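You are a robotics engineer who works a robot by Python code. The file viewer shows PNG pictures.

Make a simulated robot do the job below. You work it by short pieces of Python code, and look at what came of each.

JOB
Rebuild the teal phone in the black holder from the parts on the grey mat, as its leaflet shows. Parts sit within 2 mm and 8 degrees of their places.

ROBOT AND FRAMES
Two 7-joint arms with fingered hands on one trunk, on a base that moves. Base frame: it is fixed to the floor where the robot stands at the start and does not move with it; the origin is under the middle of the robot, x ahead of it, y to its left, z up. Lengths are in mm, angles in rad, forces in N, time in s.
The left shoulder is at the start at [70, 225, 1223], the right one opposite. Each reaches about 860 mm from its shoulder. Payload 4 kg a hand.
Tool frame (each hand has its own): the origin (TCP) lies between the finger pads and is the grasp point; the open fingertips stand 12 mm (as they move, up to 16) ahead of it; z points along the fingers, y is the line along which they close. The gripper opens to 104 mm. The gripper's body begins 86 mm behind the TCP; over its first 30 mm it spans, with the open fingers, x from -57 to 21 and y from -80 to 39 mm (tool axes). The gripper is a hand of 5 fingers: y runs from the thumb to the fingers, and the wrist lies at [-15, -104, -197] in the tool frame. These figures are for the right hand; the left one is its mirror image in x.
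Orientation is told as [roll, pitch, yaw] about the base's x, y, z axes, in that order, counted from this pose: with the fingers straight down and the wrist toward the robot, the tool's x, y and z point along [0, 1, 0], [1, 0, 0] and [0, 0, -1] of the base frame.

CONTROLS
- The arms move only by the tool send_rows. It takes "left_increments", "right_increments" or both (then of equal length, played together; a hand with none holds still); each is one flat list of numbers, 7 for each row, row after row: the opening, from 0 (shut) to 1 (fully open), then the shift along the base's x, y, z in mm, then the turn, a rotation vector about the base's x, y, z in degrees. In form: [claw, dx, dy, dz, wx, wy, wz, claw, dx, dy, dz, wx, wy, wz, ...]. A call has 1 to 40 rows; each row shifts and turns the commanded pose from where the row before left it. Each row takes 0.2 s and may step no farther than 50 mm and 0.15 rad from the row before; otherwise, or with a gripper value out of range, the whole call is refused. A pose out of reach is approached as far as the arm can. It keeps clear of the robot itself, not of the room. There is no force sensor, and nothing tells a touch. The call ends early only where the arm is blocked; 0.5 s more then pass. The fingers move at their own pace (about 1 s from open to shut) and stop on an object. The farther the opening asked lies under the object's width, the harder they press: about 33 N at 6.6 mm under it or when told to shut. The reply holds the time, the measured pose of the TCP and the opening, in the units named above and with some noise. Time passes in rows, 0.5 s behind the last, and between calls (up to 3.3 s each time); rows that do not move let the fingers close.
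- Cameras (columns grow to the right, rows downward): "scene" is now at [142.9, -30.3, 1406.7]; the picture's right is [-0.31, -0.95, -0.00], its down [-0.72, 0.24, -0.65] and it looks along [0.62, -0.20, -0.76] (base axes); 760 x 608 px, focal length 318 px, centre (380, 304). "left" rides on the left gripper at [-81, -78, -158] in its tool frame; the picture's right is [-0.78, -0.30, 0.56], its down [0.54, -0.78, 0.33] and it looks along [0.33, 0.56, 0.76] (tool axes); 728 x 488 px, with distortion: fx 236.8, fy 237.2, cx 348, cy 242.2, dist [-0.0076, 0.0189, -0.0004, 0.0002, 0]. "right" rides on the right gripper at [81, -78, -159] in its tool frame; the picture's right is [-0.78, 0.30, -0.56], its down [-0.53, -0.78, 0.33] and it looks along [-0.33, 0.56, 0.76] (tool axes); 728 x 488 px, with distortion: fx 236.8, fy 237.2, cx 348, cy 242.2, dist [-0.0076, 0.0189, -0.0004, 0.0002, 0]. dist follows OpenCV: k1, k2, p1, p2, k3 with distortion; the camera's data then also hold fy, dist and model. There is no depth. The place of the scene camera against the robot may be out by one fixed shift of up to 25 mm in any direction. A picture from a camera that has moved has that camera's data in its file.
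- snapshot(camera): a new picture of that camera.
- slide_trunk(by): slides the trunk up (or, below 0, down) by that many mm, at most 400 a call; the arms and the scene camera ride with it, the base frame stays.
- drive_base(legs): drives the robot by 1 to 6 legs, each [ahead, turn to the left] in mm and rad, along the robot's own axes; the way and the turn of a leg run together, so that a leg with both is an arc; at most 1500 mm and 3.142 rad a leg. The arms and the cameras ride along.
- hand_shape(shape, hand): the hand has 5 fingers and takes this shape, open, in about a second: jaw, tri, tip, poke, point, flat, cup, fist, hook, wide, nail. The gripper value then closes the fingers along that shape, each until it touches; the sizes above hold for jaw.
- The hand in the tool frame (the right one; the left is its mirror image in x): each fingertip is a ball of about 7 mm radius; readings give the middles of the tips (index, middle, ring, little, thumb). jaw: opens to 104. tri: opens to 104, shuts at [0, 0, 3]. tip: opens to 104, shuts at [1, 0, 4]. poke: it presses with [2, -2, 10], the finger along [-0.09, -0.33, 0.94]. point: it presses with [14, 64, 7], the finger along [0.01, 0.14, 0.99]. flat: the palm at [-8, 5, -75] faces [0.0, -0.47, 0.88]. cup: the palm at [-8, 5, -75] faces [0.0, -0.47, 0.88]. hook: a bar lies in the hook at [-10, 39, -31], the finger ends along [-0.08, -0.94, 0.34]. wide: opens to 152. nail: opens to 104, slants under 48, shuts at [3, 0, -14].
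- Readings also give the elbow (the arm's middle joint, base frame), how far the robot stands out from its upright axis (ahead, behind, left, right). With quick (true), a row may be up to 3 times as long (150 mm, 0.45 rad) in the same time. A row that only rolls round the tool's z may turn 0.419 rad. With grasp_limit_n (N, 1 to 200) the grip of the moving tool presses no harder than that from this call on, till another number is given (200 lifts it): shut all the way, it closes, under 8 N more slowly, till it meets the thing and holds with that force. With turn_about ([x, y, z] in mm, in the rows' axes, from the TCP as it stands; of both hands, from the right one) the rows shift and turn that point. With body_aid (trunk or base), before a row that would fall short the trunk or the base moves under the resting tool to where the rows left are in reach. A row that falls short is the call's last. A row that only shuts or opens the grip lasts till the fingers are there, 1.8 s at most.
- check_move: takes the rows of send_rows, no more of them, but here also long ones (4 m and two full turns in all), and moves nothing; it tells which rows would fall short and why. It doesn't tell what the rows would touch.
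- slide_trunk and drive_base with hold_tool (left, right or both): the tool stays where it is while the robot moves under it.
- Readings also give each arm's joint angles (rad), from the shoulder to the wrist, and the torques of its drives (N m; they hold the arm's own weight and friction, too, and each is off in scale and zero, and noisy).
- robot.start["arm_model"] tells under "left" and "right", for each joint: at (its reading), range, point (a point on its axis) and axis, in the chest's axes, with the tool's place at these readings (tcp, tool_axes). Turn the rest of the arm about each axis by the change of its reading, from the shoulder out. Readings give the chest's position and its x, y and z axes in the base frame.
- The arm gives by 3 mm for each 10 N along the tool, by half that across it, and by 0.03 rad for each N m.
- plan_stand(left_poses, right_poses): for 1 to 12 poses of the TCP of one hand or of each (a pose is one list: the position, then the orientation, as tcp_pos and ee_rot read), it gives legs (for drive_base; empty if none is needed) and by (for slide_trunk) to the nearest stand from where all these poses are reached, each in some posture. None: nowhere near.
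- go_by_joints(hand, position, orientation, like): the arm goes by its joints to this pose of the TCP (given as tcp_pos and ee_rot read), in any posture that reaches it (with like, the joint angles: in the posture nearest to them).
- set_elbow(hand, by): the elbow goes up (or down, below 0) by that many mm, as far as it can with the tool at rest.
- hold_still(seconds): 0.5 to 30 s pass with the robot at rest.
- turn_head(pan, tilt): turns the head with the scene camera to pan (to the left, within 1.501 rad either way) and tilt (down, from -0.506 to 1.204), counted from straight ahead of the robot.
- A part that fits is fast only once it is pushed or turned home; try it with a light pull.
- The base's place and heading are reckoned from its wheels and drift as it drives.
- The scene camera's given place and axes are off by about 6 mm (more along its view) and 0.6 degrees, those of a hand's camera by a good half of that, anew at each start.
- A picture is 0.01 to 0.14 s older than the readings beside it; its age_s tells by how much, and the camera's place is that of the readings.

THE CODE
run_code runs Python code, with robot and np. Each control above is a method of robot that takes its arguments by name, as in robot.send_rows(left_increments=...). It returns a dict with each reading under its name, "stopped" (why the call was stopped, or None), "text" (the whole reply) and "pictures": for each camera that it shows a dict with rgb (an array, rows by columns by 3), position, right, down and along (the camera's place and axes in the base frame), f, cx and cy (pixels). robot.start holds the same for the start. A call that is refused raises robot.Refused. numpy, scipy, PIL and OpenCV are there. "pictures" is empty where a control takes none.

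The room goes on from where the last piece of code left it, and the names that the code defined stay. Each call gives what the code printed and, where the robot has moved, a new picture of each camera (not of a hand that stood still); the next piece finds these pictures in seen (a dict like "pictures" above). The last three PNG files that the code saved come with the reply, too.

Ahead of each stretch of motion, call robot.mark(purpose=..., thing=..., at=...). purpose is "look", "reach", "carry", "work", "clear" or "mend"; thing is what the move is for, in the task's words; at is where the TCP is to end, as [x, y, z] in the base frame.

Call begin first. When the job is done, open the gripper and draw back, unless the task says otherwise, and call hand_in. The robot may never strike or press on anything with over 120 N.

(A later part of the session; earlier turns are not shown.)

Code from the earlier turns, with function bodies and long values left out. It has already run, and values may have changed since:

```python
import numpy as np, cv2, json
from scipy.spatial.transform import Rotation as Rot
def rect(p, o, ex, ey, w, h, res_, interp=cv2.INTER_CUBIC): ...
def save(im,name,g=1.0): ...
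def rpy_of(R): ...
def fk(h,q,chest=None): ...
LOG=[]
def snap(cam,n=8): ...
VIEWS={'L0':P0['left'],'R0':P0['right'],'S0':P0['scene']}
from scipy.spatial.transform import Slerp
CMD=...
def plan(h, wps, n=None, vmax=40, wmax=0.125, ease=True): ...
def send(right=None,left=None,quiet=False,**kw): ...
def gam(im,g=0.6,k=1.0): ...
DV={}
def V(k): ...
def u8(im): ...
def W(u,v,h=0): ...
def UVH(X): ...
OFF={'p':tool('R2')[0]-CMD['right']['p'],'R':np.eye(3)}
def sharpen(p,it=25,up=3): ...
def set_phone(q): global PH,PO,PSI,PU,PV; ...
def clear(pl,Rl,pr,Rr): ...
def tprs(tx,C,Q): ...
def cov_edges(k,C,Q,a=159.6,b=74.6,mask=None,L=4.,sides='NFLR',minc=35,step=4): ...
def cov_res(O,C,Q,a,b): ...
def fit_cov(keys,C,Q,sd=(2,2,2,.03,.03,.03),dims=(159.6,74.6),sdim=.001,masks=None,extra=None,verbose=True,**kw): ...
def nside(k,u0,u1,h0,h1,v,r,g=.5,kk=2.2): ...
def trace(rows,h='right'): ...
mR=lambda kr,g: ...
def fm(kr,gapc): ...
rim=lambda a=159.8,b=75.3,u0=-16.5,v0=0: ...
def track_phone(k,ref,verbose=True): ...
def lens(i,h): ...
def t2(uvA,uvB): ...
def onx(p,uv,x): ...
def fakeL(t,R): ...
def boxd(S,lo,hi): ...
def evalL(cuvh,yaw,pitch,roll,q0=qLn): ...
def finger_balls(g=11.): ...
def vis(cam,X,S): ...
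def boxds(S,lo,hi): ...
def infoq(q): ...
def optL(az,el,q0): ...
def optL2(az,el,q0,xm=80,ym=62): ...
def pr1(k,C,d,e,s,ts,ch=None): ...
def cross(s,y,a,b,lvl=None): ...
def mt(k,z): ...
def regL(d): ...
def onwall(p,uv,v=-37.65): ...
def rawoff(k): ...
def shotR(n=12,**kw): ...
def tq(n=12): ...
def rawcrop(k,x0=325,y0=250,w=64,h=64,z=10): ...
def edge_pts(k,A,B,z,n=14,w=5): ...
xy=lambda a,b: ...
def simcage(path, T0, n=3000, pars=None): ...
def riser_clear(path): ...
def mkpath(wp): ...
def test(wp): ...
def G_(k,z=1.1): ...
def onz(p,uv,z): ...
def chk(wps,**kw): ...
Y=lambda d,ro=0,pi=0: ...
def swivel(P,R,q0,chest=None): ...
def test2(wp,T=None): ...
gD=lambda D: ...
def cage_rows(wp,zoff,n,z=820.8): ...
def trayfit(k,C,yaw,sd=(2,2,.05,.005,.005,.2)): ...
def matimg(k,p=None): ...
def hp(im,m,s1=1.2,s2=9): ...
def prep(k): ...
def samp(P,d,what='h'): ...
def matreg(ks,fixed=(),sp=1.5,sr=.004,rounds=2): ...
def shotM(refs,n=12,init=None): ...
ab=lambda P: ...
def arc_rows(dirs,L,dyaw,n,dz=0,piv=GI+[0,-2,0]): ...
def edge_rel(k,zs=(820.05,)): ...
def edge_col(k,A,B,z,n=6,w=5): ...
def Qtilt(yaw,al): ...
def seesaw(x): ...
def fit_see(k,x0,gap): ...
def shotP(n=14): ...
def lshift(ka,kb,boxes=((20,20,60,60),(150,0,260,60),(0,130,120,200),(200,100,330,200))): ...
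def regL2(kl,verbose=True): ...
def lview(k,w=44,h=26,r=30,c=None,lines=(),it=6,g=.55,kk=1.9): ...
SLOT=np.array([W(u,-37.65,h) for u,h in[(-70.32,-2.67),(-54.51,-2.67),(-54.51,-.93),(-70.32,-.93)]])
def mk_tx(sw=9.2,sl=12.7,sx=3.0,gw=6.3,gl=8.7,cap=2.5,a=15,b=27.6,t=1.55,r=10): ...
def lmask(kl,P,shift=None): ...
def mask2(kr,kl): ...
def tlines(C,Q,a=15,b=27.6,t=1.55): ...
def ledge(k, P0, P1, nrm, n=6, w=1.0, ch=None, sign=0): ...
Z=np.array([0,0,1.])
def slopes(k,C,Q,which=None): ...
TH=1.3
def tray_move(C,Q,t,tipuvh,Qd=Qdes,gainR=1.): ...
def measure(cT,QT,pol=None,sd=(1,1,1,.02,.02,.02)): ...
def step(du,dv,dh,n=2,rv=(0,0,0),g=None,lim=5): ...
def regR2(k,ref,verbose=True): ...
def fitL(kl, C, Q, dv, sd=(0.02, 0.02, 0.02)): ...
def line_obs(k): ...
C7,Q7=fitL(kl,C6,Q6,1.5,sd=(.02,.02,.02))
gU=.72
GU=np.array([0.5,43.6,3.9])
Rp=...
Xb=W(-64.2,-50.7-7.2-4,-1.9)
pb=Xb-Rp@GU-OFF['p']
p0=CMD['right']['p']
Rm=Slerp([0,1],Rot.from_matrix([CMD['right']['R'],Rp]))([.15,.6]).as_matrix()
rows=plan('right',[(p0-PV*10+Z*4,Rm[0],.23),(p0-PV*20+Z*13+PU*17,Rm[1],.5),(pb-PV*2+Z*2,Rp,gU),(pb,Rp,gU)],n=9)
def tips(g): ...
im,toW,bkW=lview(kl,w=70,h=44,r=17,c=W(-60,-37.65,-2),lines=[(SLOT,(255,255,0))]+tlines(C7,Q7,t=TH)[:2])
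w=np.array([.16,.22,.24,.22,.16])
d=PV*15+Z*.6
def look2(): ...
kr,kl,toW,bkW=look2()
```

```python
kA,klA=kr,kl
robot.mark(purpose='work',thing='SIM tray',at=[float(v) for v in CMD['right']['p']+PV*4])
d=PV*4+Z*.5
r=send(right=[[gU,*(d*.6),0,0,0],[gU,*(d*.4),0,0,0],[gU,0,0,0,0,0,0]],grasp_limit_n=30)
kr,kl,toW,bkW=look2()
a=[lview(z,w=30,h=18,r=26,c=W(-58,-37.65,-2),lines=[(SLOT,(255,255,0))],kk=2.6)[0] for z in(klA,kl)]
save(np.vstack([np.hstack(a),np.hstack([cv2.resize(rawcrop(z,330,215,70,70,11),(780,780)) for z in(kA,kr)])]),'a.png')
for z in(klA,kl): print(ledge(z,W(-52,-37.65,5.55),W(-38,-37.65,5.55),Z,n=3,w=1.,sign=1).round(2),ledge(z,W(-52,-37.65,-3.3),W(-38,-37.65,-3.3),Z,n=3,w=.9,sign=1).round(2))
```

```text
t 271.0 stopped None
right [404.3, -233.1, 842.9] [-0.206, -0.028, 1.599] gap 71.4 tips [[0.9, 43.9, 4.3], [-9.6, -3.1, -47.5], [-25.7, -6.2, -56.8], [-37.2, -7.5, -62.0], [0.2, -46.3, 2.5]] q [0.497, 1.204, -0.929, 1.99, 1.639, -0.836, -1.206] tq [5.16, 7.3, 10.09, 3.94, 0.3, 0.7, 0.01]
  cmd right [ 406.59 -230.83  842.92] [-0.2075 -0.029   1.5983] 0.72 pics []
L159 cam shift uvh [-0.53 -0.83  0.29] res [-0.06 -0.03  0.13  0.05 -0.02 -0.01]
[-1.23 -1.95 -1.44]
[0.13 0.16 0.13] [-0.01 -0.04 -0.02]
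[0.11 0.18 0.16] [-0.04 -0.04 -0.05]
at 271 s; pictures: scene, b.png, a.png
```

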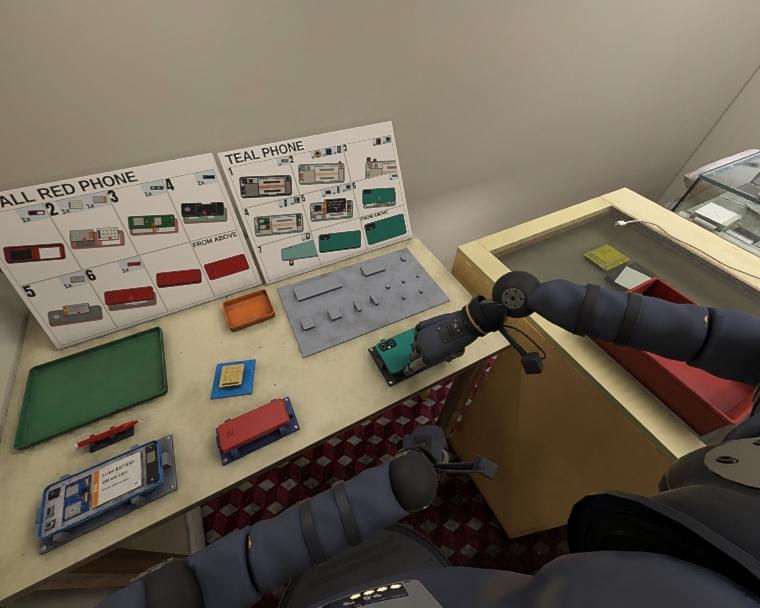

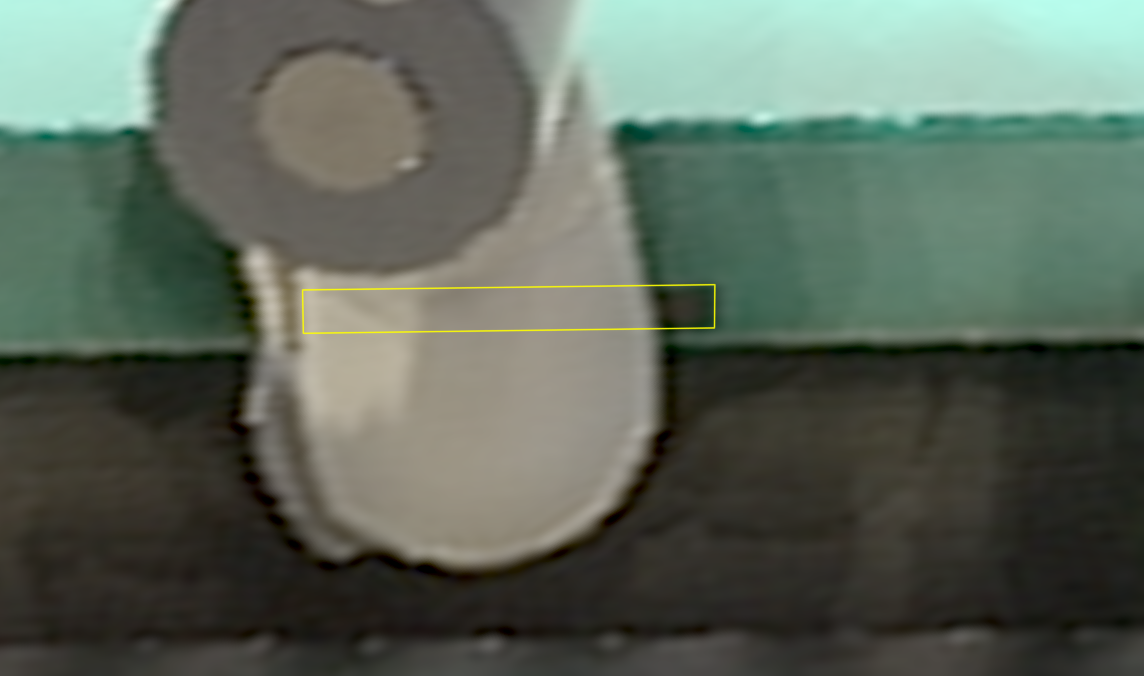

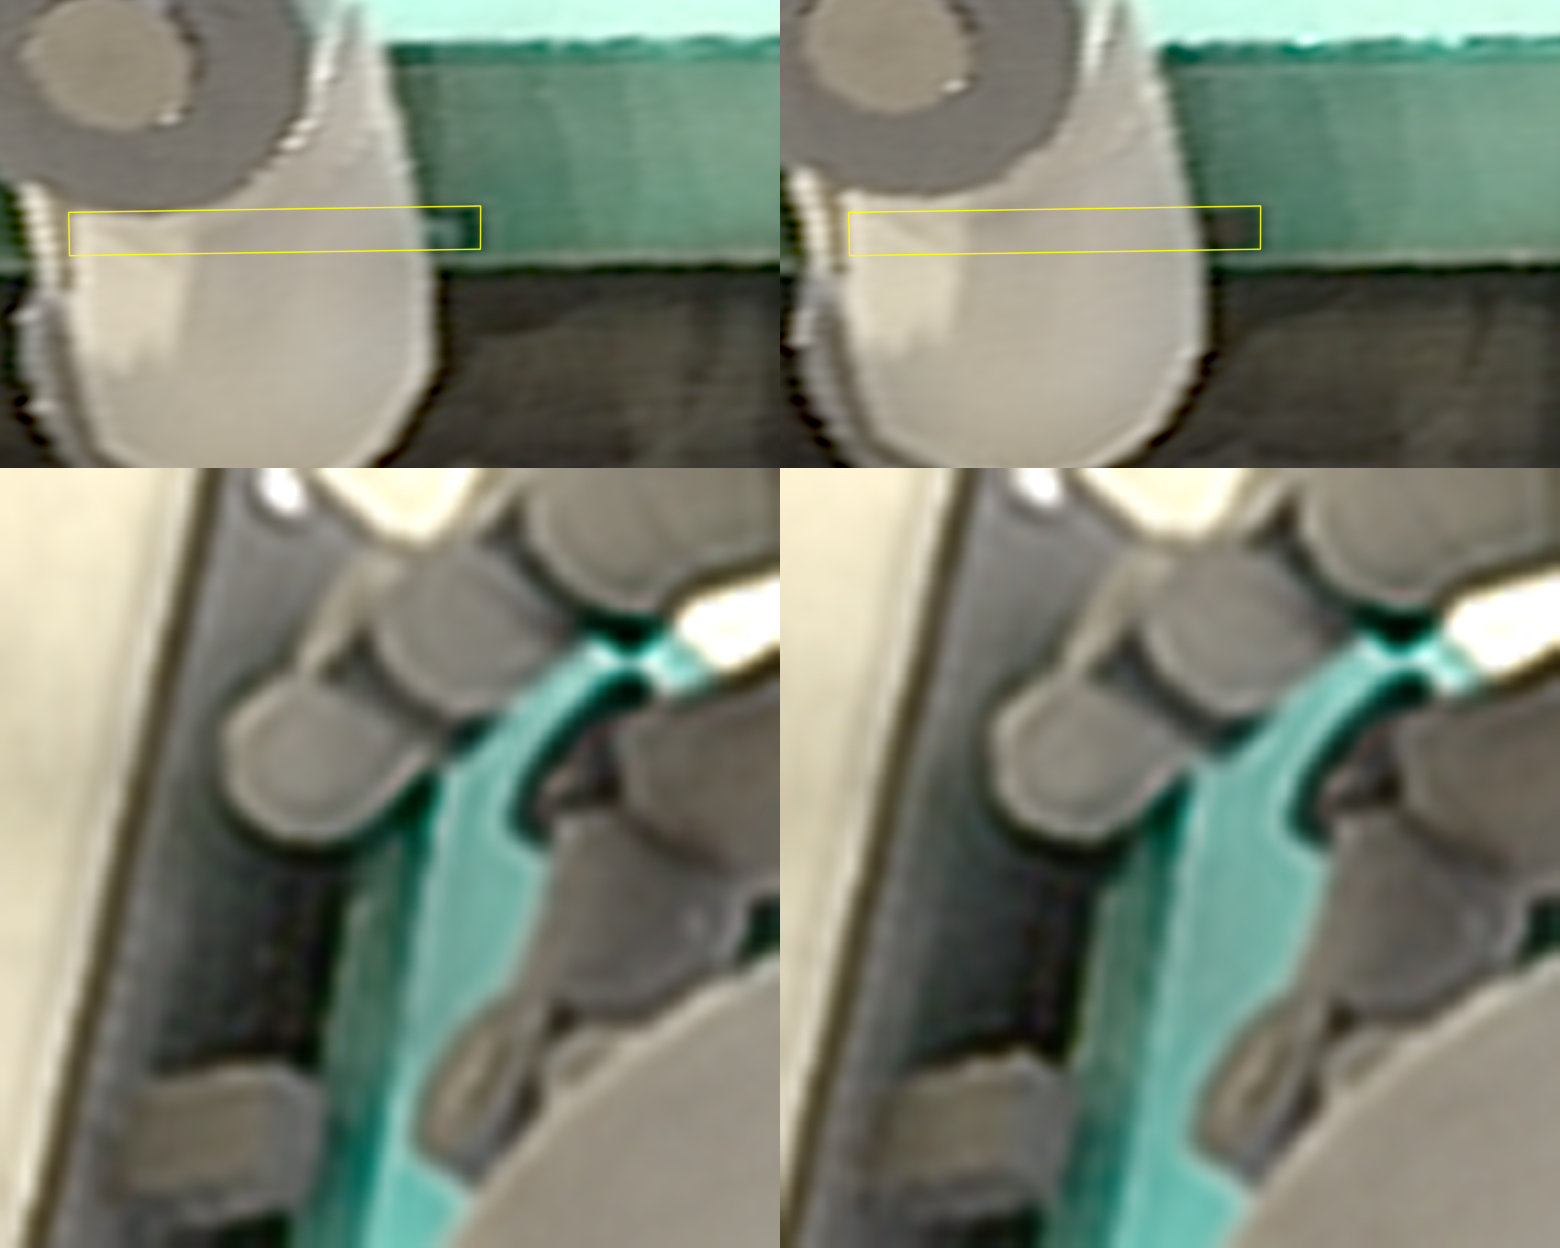

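```python
q=np.array(LOG[-1]['right_joint angles']); 
def tipf(q): p,R,_=fk('right',q); return p+R@GU
J=np.array([(tipf(q+np.eye(7)[j]*1e-4)-tipf(q))/1e-4 for j in range(7)])/1000
dt=np.array(LOG[-1]['right_joint torques'])-np.array(LOG[-2]['right_joint torques']); print((J@PV).round(3),dt.round(2))
w=1/np.array([.5,.5,.5,.4,.08,.08,.06]); print('F along v',np.linalg.lstsq((J@PV*w)[:,None],dt*w,rcond=None)[0],'F3',(lambda F:(F@PU,F@PV,F[2]))(np.linalg.lstsq(J*w[:,None],dt*w,rcond=None)[0]))
ims=[]
for a in['R25','R74','R114']:
    if a in VIEWS: ims.append(u8(gam(np.clip(sharpen(V(a),15)['rgb'][:260,200:620],0,255),.7,1.2)))
save(cv2.resize(np.vstack(ims[:2]),None,fx=2.6,fy=2.6,interpolation=cv2.INTER_CUBIC),'a.png')
```

```text
[ 0.377 -0.064  0.356 -0.178 -0.069  0.229 -0.003] [ 0.58 -0.28  1.18 -0.75 -0.17  0.48 -0.02]
F along v [2.20047446] F3 (np.float64(0.15269649551003964), np.float64(2.224449946817062), np.float64(-0.11223719935173429))
at 271 s; pictures: a.png
```

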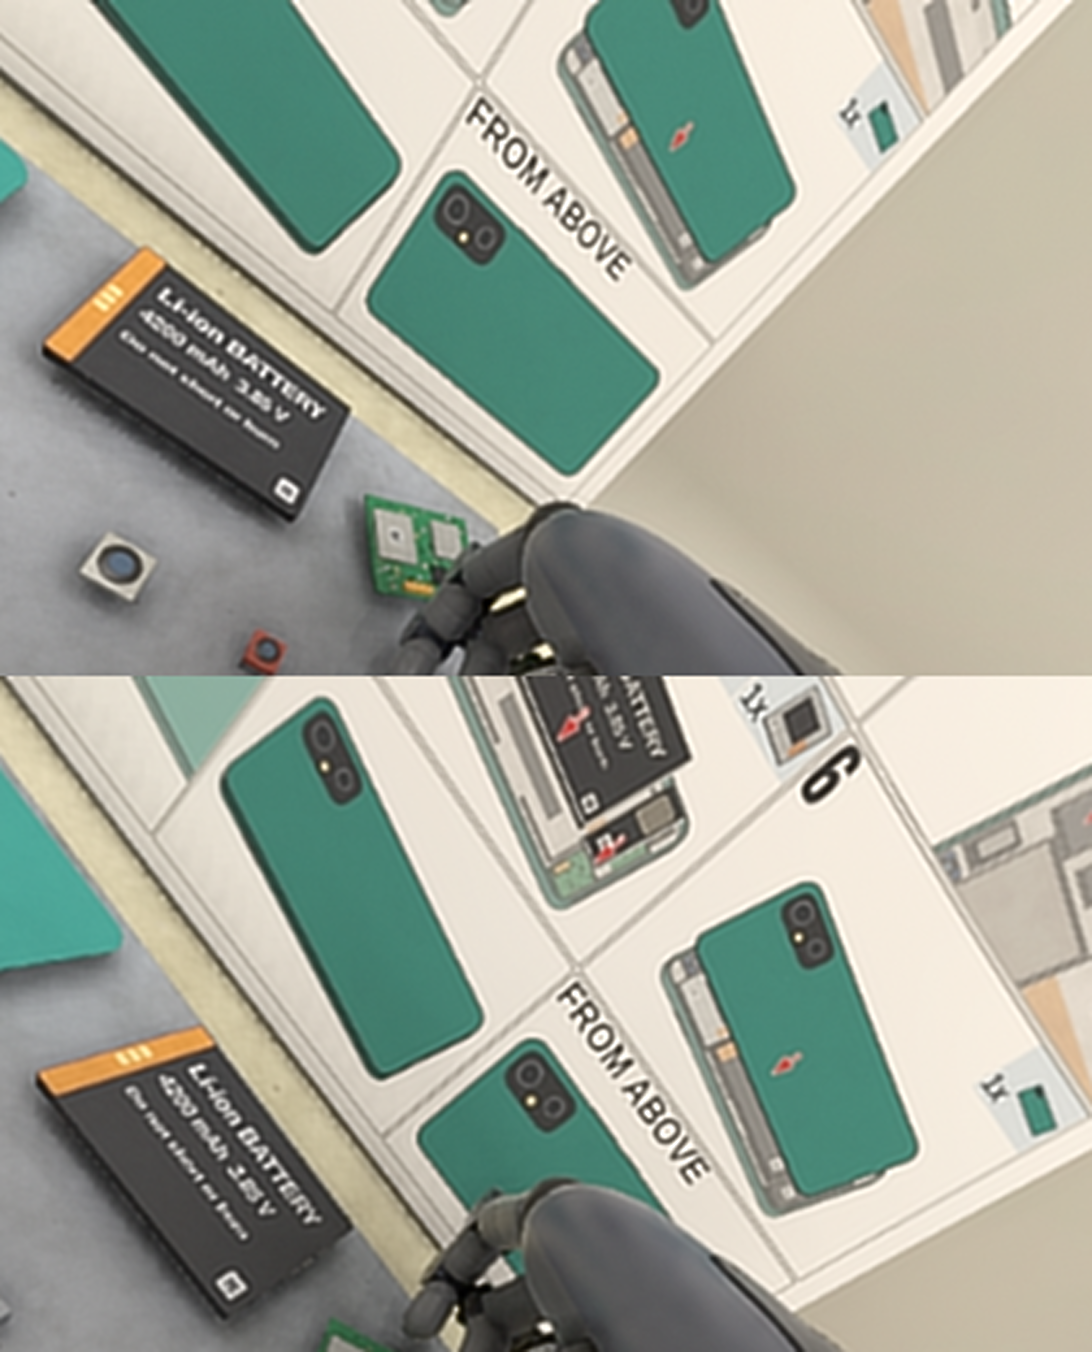

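```python
kA,klA=kr,kl; d=PV*6.5
robot.mark(purpose='work',thing='SIM tray',at=[float(v) for v in CMD['right']['p']+d])
r=send(right=[[gU,*(d*.55),0,0,0],[gU,*(d*.45),0,0,0],[gU,0,0,0,0,0,0]],grasp_limit_n=30)
dt=np.array(LOG[-1]['right_joint torques'])-np.array(LOG[-3]['right_joint torques']); print('F',np.linalg.lstsq((J@PV*w)[:,None],dt*w,rcond=None)[0])
kr,kl,toW,bkW=look2()
a=[lview(z,w=30,h=24,r=26,c=W(-58,-37.65,-3),lines=[(SLOT,(255,255,0))],kk=2.6)[0] for z in(klA,kl)]
save(np.vstack([np.hstack(a),np.hstack([cv2.resize(rawcrop(z,330,215,70,70,11),(780,780)) for z in(kA,kr)])]),'a.png')
for z in(klA,kl): print(ledge(z,W(-52,-37.65,5.55),W(-38,-37.65,5.55),Z,n=3,w=1.,sign=1).round(2),ledge(z,W(-52,-37.65,-3.3),W(-38,-37.65,-3.3),Z,n=3,w=.9,sign=1).round(2))
```

```text
t 272.1 stopped None
right [407.8, -231.8, 843.4] [-0.198, -0.028, 1.61] gap 75.6 tips [[3.0, 42.8, 4.3], [-9.6, -3.1, -47.5], [-25.7, -6.2, -56.8], [-37.2, -7.5, -62.0], [0.2, -46.3, 2.5]] q [0.511, 1.187, -0.929, 1.97, 1.649, -0.862, -1.218] tq [7.0, 6.29, 13.3, 2.42, -0.11, 2.13, 0.0]
  cmd right [ 413.   -229.77  842.92] [-0.2075 -0.029   1.5983] 0.72 pics []
F [8.55029162]
L160 cam shift uvh [-0.41 -1.49  0.54] res [-0.05 -0.02  0.16  0.04 -0.03 -0.02]
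[-5.43 -3.59 -0.77]
[0.11 0.18 0.16] [-0.04 -0.04 -0.05]
[0.12 0.16 0.16] [-0.07 -0.07 -0.07]
at 272 s; pictures: scene, right, b.png, a.png
```

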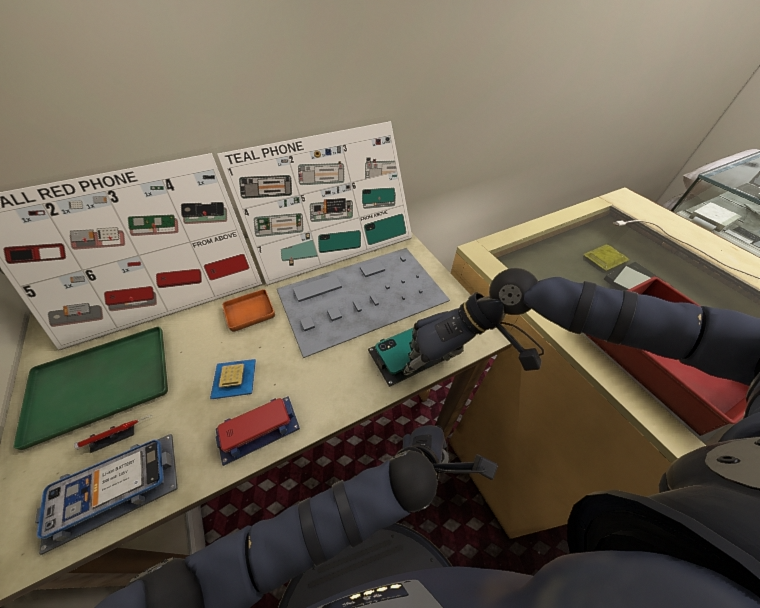

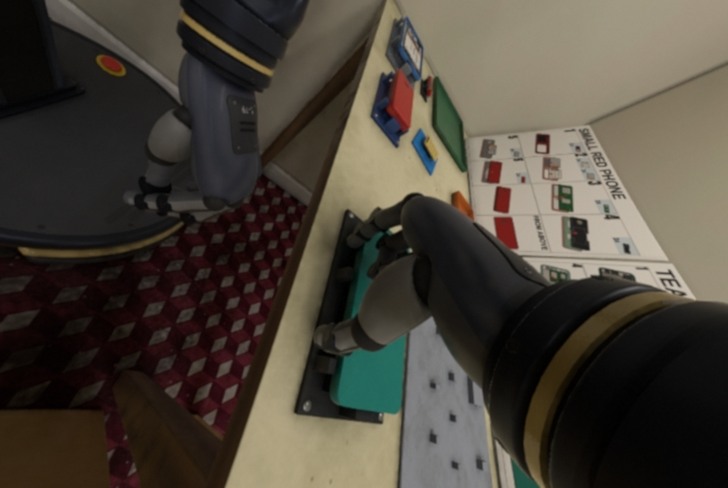

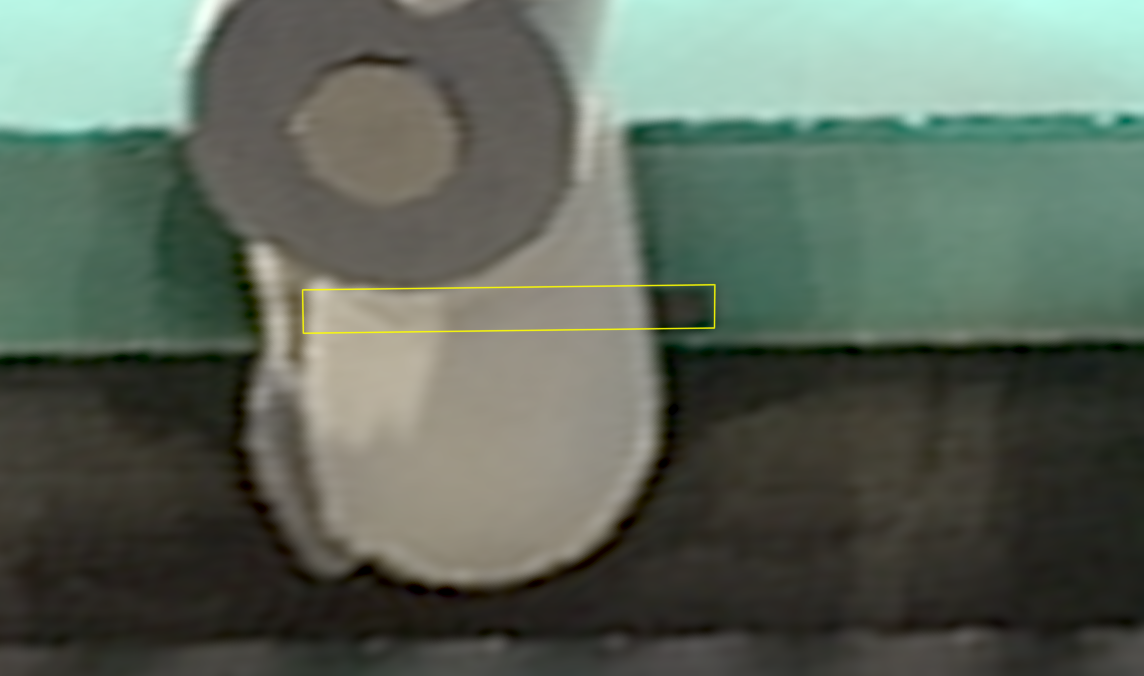

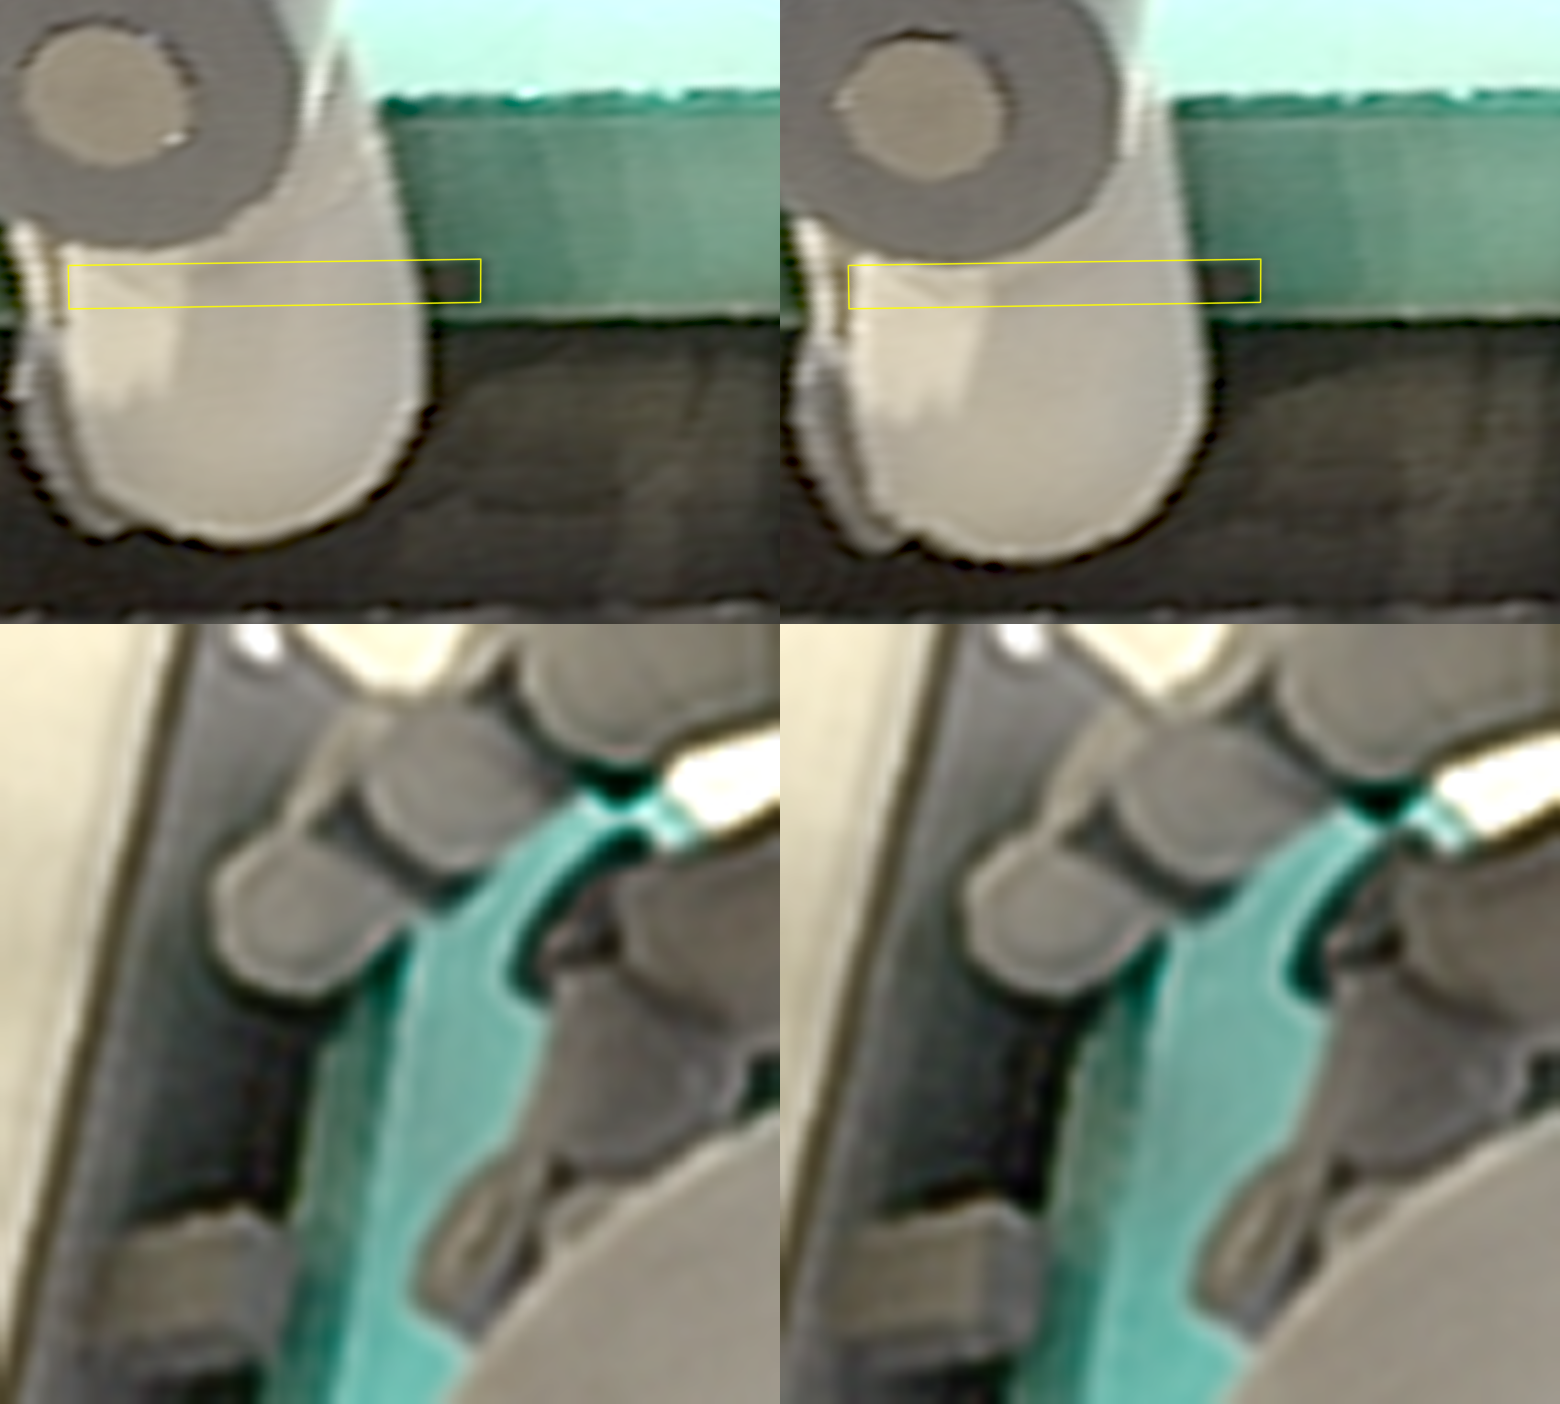

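```python
p0=CMD['right']['p']; Rf=Y(80); pf=W(15,-85,130)
rows=plan('right',[(p0-PV*20,None,gU),(p0-PV*32+Z*35+PU*5,Slerp([0,1],Rot.from_matrix([CMD['right']['R'],Rf]))(.3).as_matrix(),.8),(pf,Rf,1.)],vmax=30)
print(len(rows),[(np.ravel(UVH(P)).round(0).tolist(),clear(CMD['left']['p'],CMD['left']['R'],P,R).round(0)) for P,R,g in trace(rows)])
print(robot.check_move(right_increments=[float(v) for v in rows.ravel()])['text'][:25])
robot.mark(purpose='clear',thing='teal phone',at=[float(v) for v in pf])
r=send(right=rows,grasp_limit_n=30)
kr,kl=shotP(20); regL2(kl)
a=[lview(z,w=40,h=16,r=30,c=W(-60,-37.65,0),kk=2.2)[0] for z in('L128',kl)]
b=[cv2.resize(u8(gam(np.clip(VIEWS[z]['rgb'][:130,:260],0,255),.6,1.5)),(600,300),interpolation=cv2.INTER_CUBIC) for z in('L128',kl)]
save(np.vstack(a+[np.hstack(b)]),'a.png')
for z in('L128',kl): print(z,'cover',ledge(z,W(-72,-37.65,5.55),W(-38,-37.65,5.55),Z,n=4,w=1.,sign=1).round(2),'bottom',ledge(z,W(-52,-37.65,-3.3),W(-38,-37.65,-3.3),Z,n=3,w=.9,sign=1).round(2),'slot colour',rect(V(z),W(-69,-37.65,-1.4),PU,-Z,13,.8,5).mean((0,1)).round(1))
```

```text
8 [([-24.0, -52.0, 2.0], np.float64(66.0)), ([-23.0, -63.0, 2.0], np.float64(58.0)), ([-21.0, -71.0, 20.0], np.float64(66.0)), ([-16.0, -75.0, 46.0], np.float64(84.0)), ([-9.0, -79.0, 71.0], np.float64(105.0)), ([0.0, -82.0, 96.0], np.float64(125.0)), ([9.0, -84.0, 117.0], np.float64(141.0)), ([15.0, -85.0, 130.0], np.float64(148.0))]
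every row is in reach
rig
t 274.2 stopped None
right [375.4, -275.7, 972.8] [-0.004, -0.001, 1.395] gap 98.5 tips [[-0.6, 57.5, 1.3], [-9.6, -3.1, -47.5], [-25.7, -6.2, -56.8], [-37.2, -7.5, -62.0], [0.1, -60.6, 2.4]] q [0.63, 1.456, -0.756, 2.138, 1.915, -1.065, -0.894] tq [4.16, 8.7, 9.39, 2.82, 0.51, 0.18, 0.09]
  cmd right [ 376.52 -274.6   970.86] [0.     0.     1.3963] 1.0 pics []
   [ 79.  144.5] 0.98 [ 0.68 -0.76]
   [170.  64.] 0.96 [ 0.47 -0.51]
   [241.   8.] 0.95 [ 0.32 -0.37]
   [ 89. 157.] 0.99 [ 0.54 -0.78]
L161 cam shift uvh [-0.49 -0.35  0.08] res [-0.01  0.05 -0.04 -0.03 -0.05 -0.06  0.11  0.04]
L128 cover [0.09 0.08 0.08 0.15] bottom [-0.   -0.02 -0.04] slot colour [19.2 18.  14.1]
L161 cover [0.06 0.04 0.05 0.07] bottom [-0.01 -0.03 -0.04] slot colour [24.2 22.9 18.4]
at 274 s; pictures: scene, right, a.png
```

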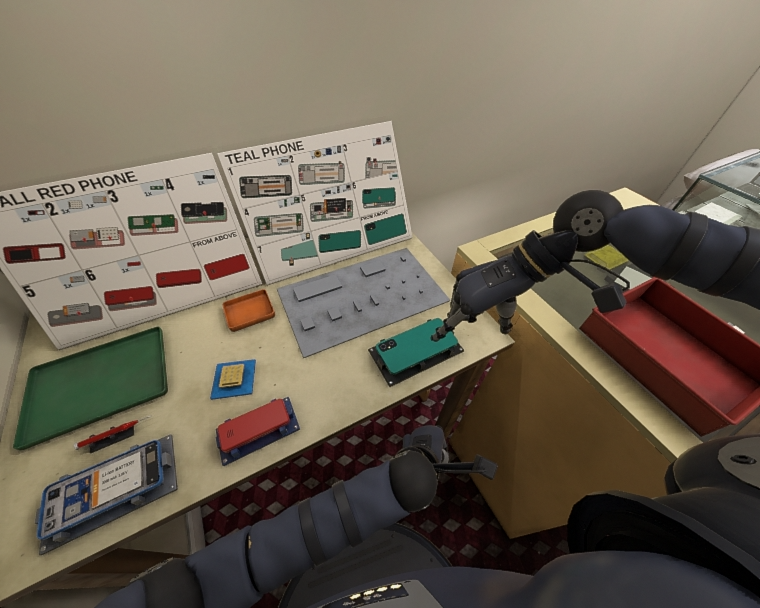

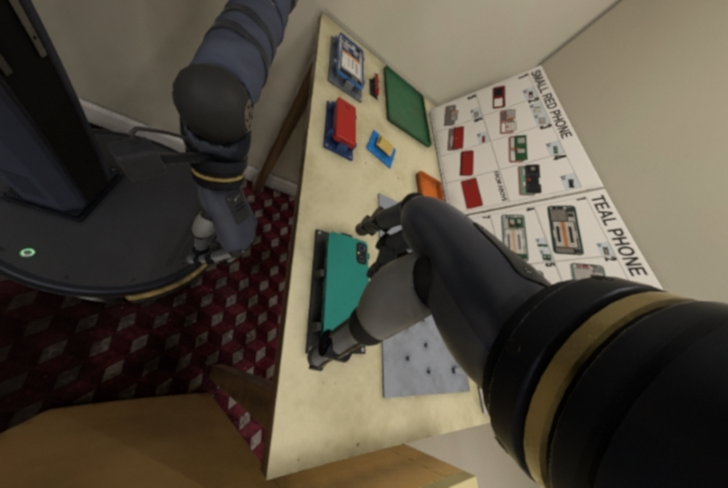

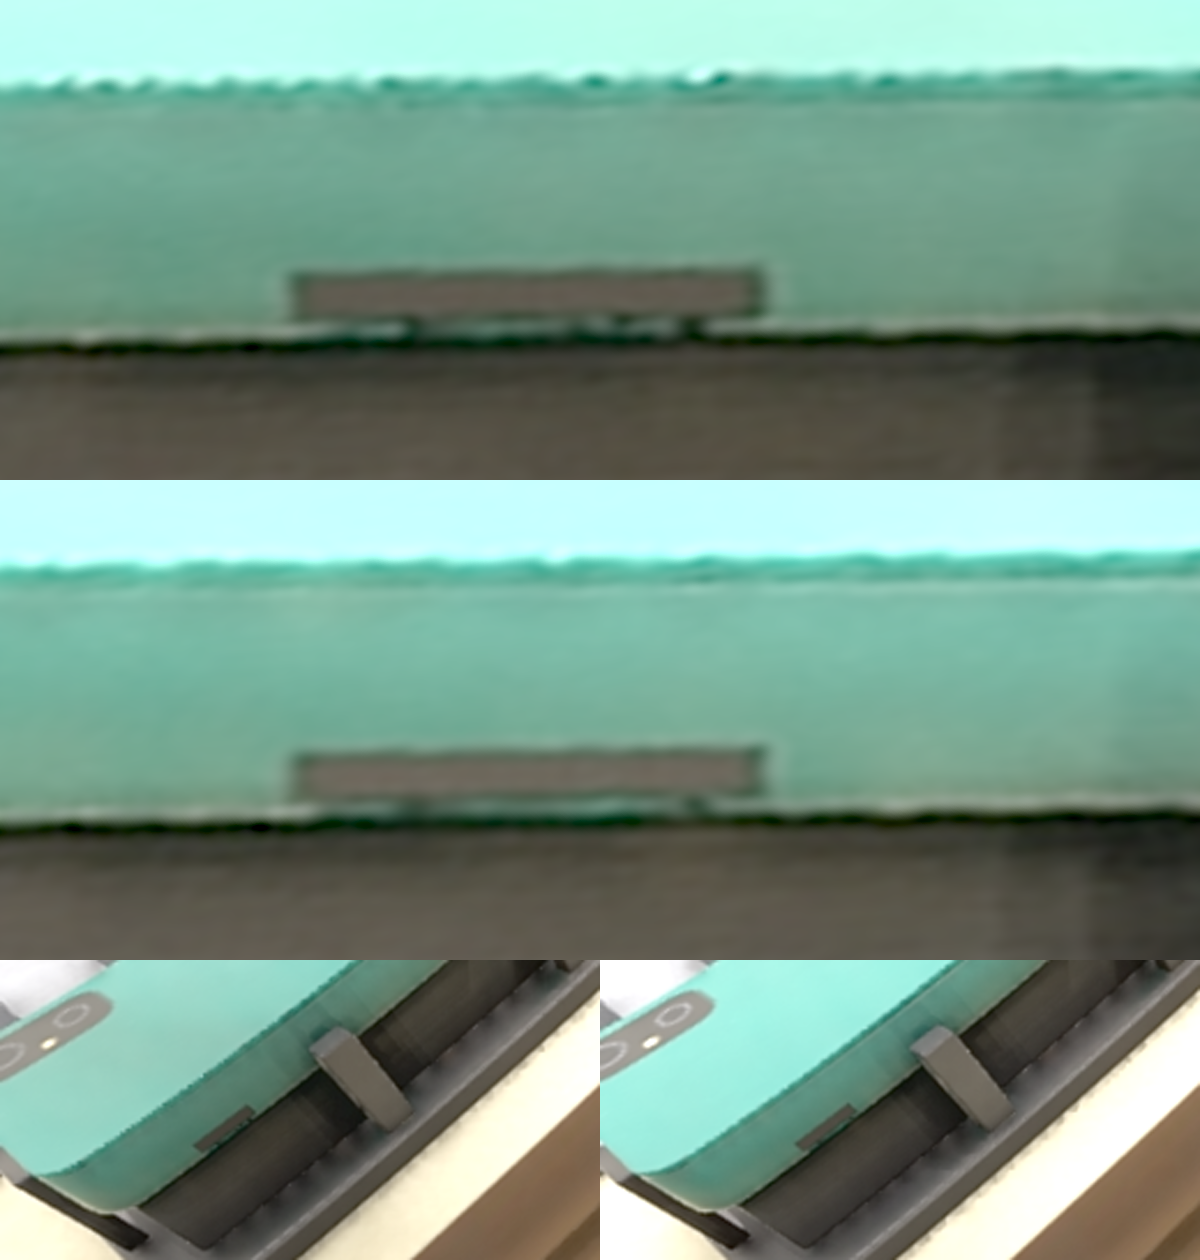

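```python
s=snap('scene',6); A=u8(gam(np.clip(VIEWS['S0']['rgb'],0,255),.7,1.2)); B=u8(gam(np.clip(s['rgb'],0,255),.7,1.2))
save(cv2.resize(np.vstack([A[110:570],B[110:570]]),None,fx=1.5,fy=1.5,interpolation=cv2.INTER_CUBIC),'a.png')
pl=CMD['left']['p']; Rl=CMD['left']['R']; pe=np.array([228,-120,800.])
rowsL=plan('left',[(pl+[-18,30,25],None,.3),(pe,None,1.)],vmax=30)
box=np.array([[x,y,z] for x in(-24,58) for y,z in((74,11),(74,-60),(39,-116),(-68,11),(-80,-116))],float)
for P,R,g in trace(rowsL,'left'):
    X=P+box@R.T; U=np.array([np.ravel(UVH(x)) for x in X]); print(P.round(0),round(g,2),'v max',U[:,1].max().round(0),'x min',X[:,0].min().round(0),clear(P,R,CMD['right']['p'],CMD['right']['R']).round(0))
print(robot.check_move(left_increments=[float(v) for v in rowsL.ravel()])['text'][:200])
```

```text
[ 246. -208.  718.] 0.09 v max -96.0 x min 174.0 153.0
[ 237. -193.  730.] 0.24 v max -103.0 x min 165.0 159.0
[ 232. -173.  748.] 0.45 v max -104.0 x min 160.0 159.0
[ 230. -151.  768.] 0.69 v max -103.0 x min 157.0 158.0
[ 228. -132.  788.] 0.88 v max -101.0 x min 156.0 159.0
[ 228. -120.  800.] 1.0 v max -100.0 x min 156.0 161.0
every row is in reach
left fingertips at the last pose, as now bent (base frame): [[225.0, -127.0, 801.0], [231.0, -113.0, 795.0], [238.0, -97.0, 791.0], [248.0, -81.0, 796.0], [237.0, -123.0, 802.0]]
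at 274 s; pictures: scene, a.png
```

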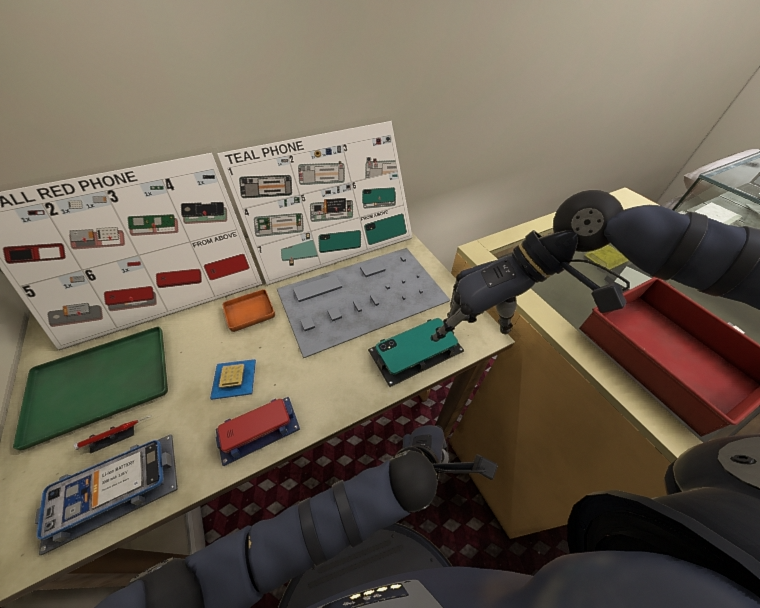

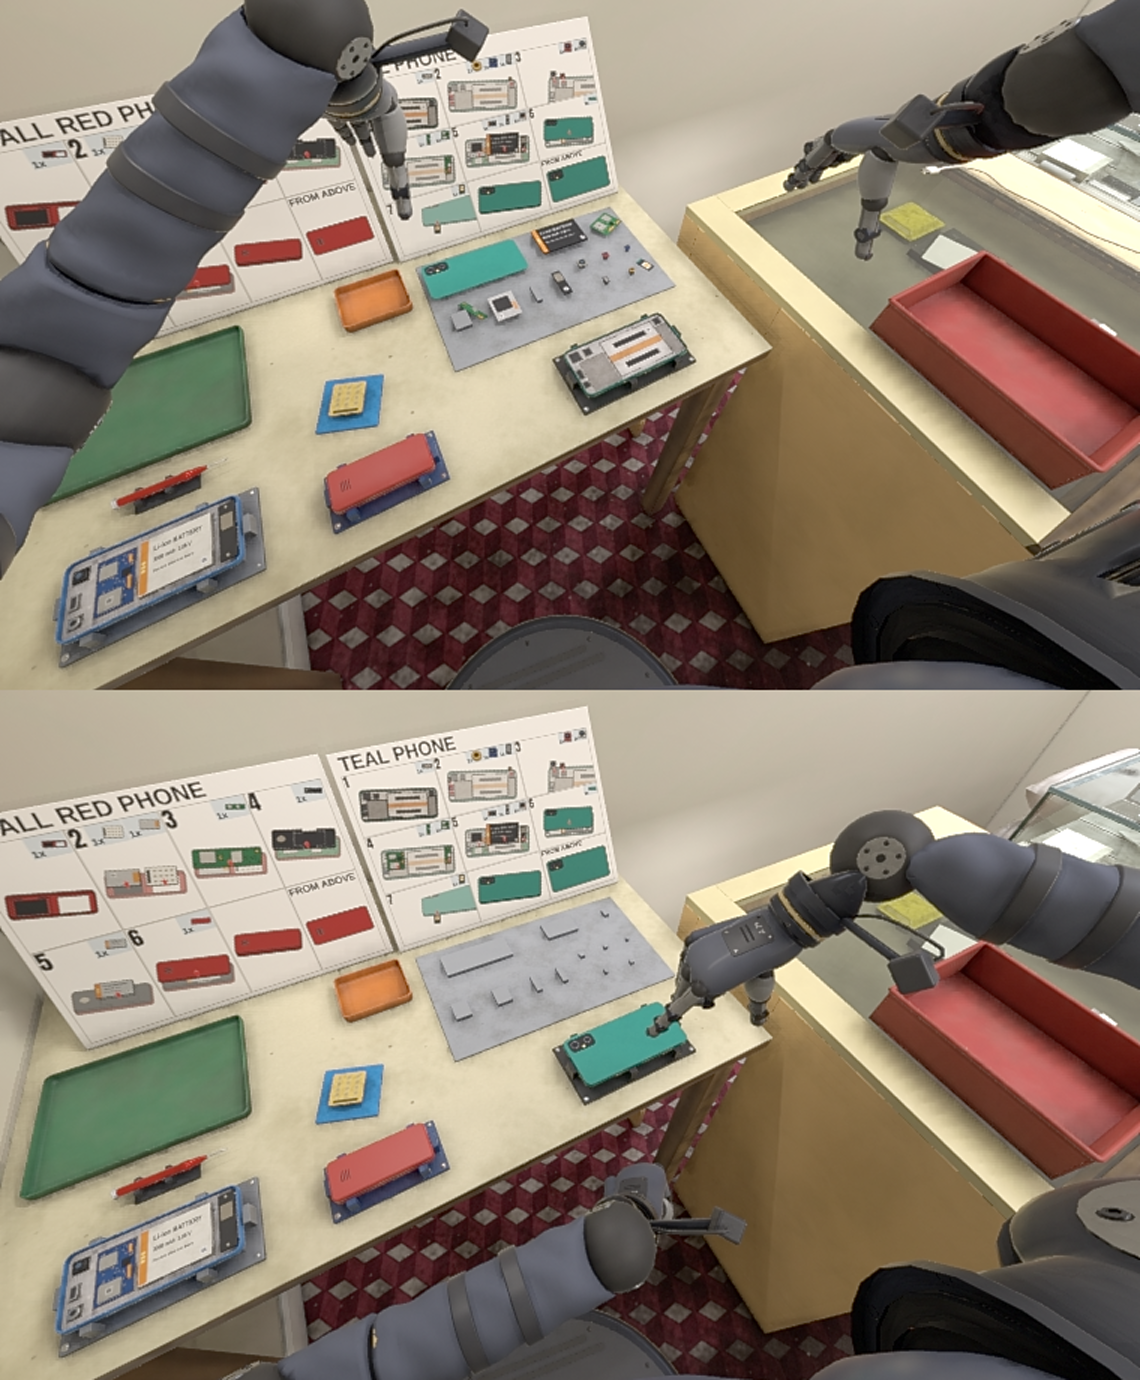

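```python
pe=np.array([220,-120,800.]); rowsL=plan('left',[(pl+[-22,30,25],None,.3),(pe,None,1.)],vmax=30)
print(robot.check_move(left_increments=[float(v) for v in rowsL.ravel()])['text'][:25])
robot.mark(purpose='clear',thing='teal phone',at=[float(v) for v in pe])
r=send(left=rowsL,grasp_limit_n=30)
s=snap('scene',8); save(cv2.resize(u8(gam(np.clip(s['rgb'][235:410,265:525],0,255),.7,1.2)),None,fx=4,fy=4,interpolation=cv2.INTER_CUBIC),'a.png')
```

```text
every row is in reach
lef
t 276.0 stopped None
left [219.3, -120.0, 800.4] [-0.359, 0.186, -0.367] gap 83.3 tips [[-6.1, 48.7, 5.8], [11.0, 45.4, 5.2], [29.0, 43.2, 1.6], [42.9, 45.3, -13.9], [-0.3, -48.0, 3.4]] q [0.305, 0.232, -1.431, 2.115, 0.031, -1.442, 1.3] tq [4.93, -3.0, 0.8, 4.79, -0.32, 0.7, 0.02]
  cmd left [ 220. -120.  800.] [-0.3599  0.1832 -0.3649] 1.0 pics []
at 276 s; pictures: scene, left, a.png
```

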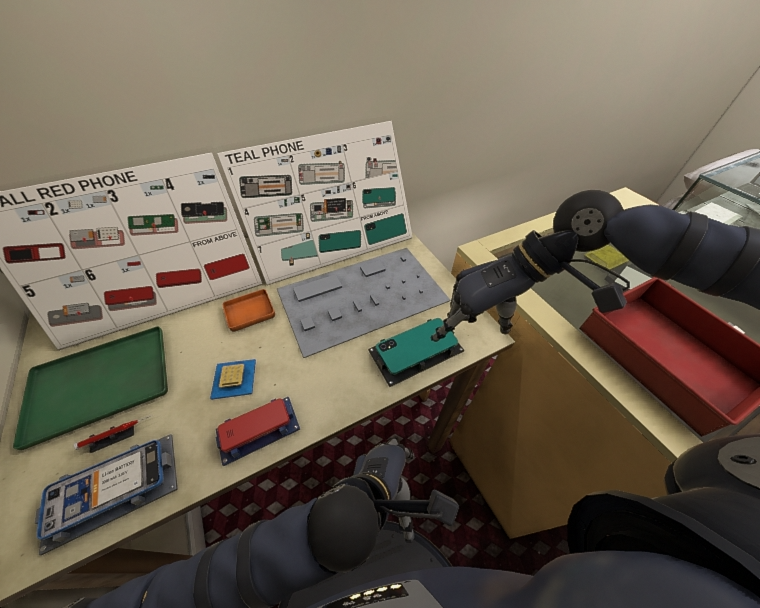

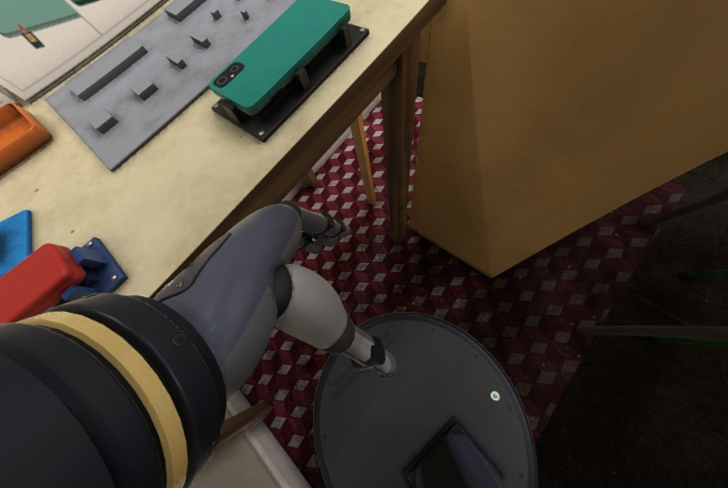

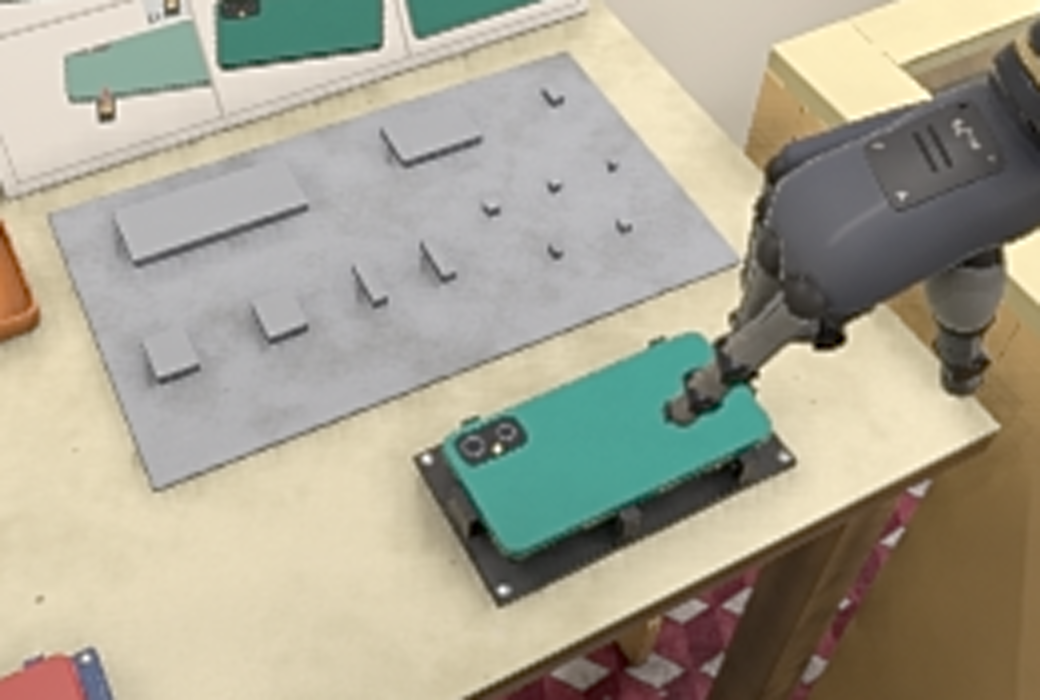

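Request:
hand_in()

```text
Handed in.
```

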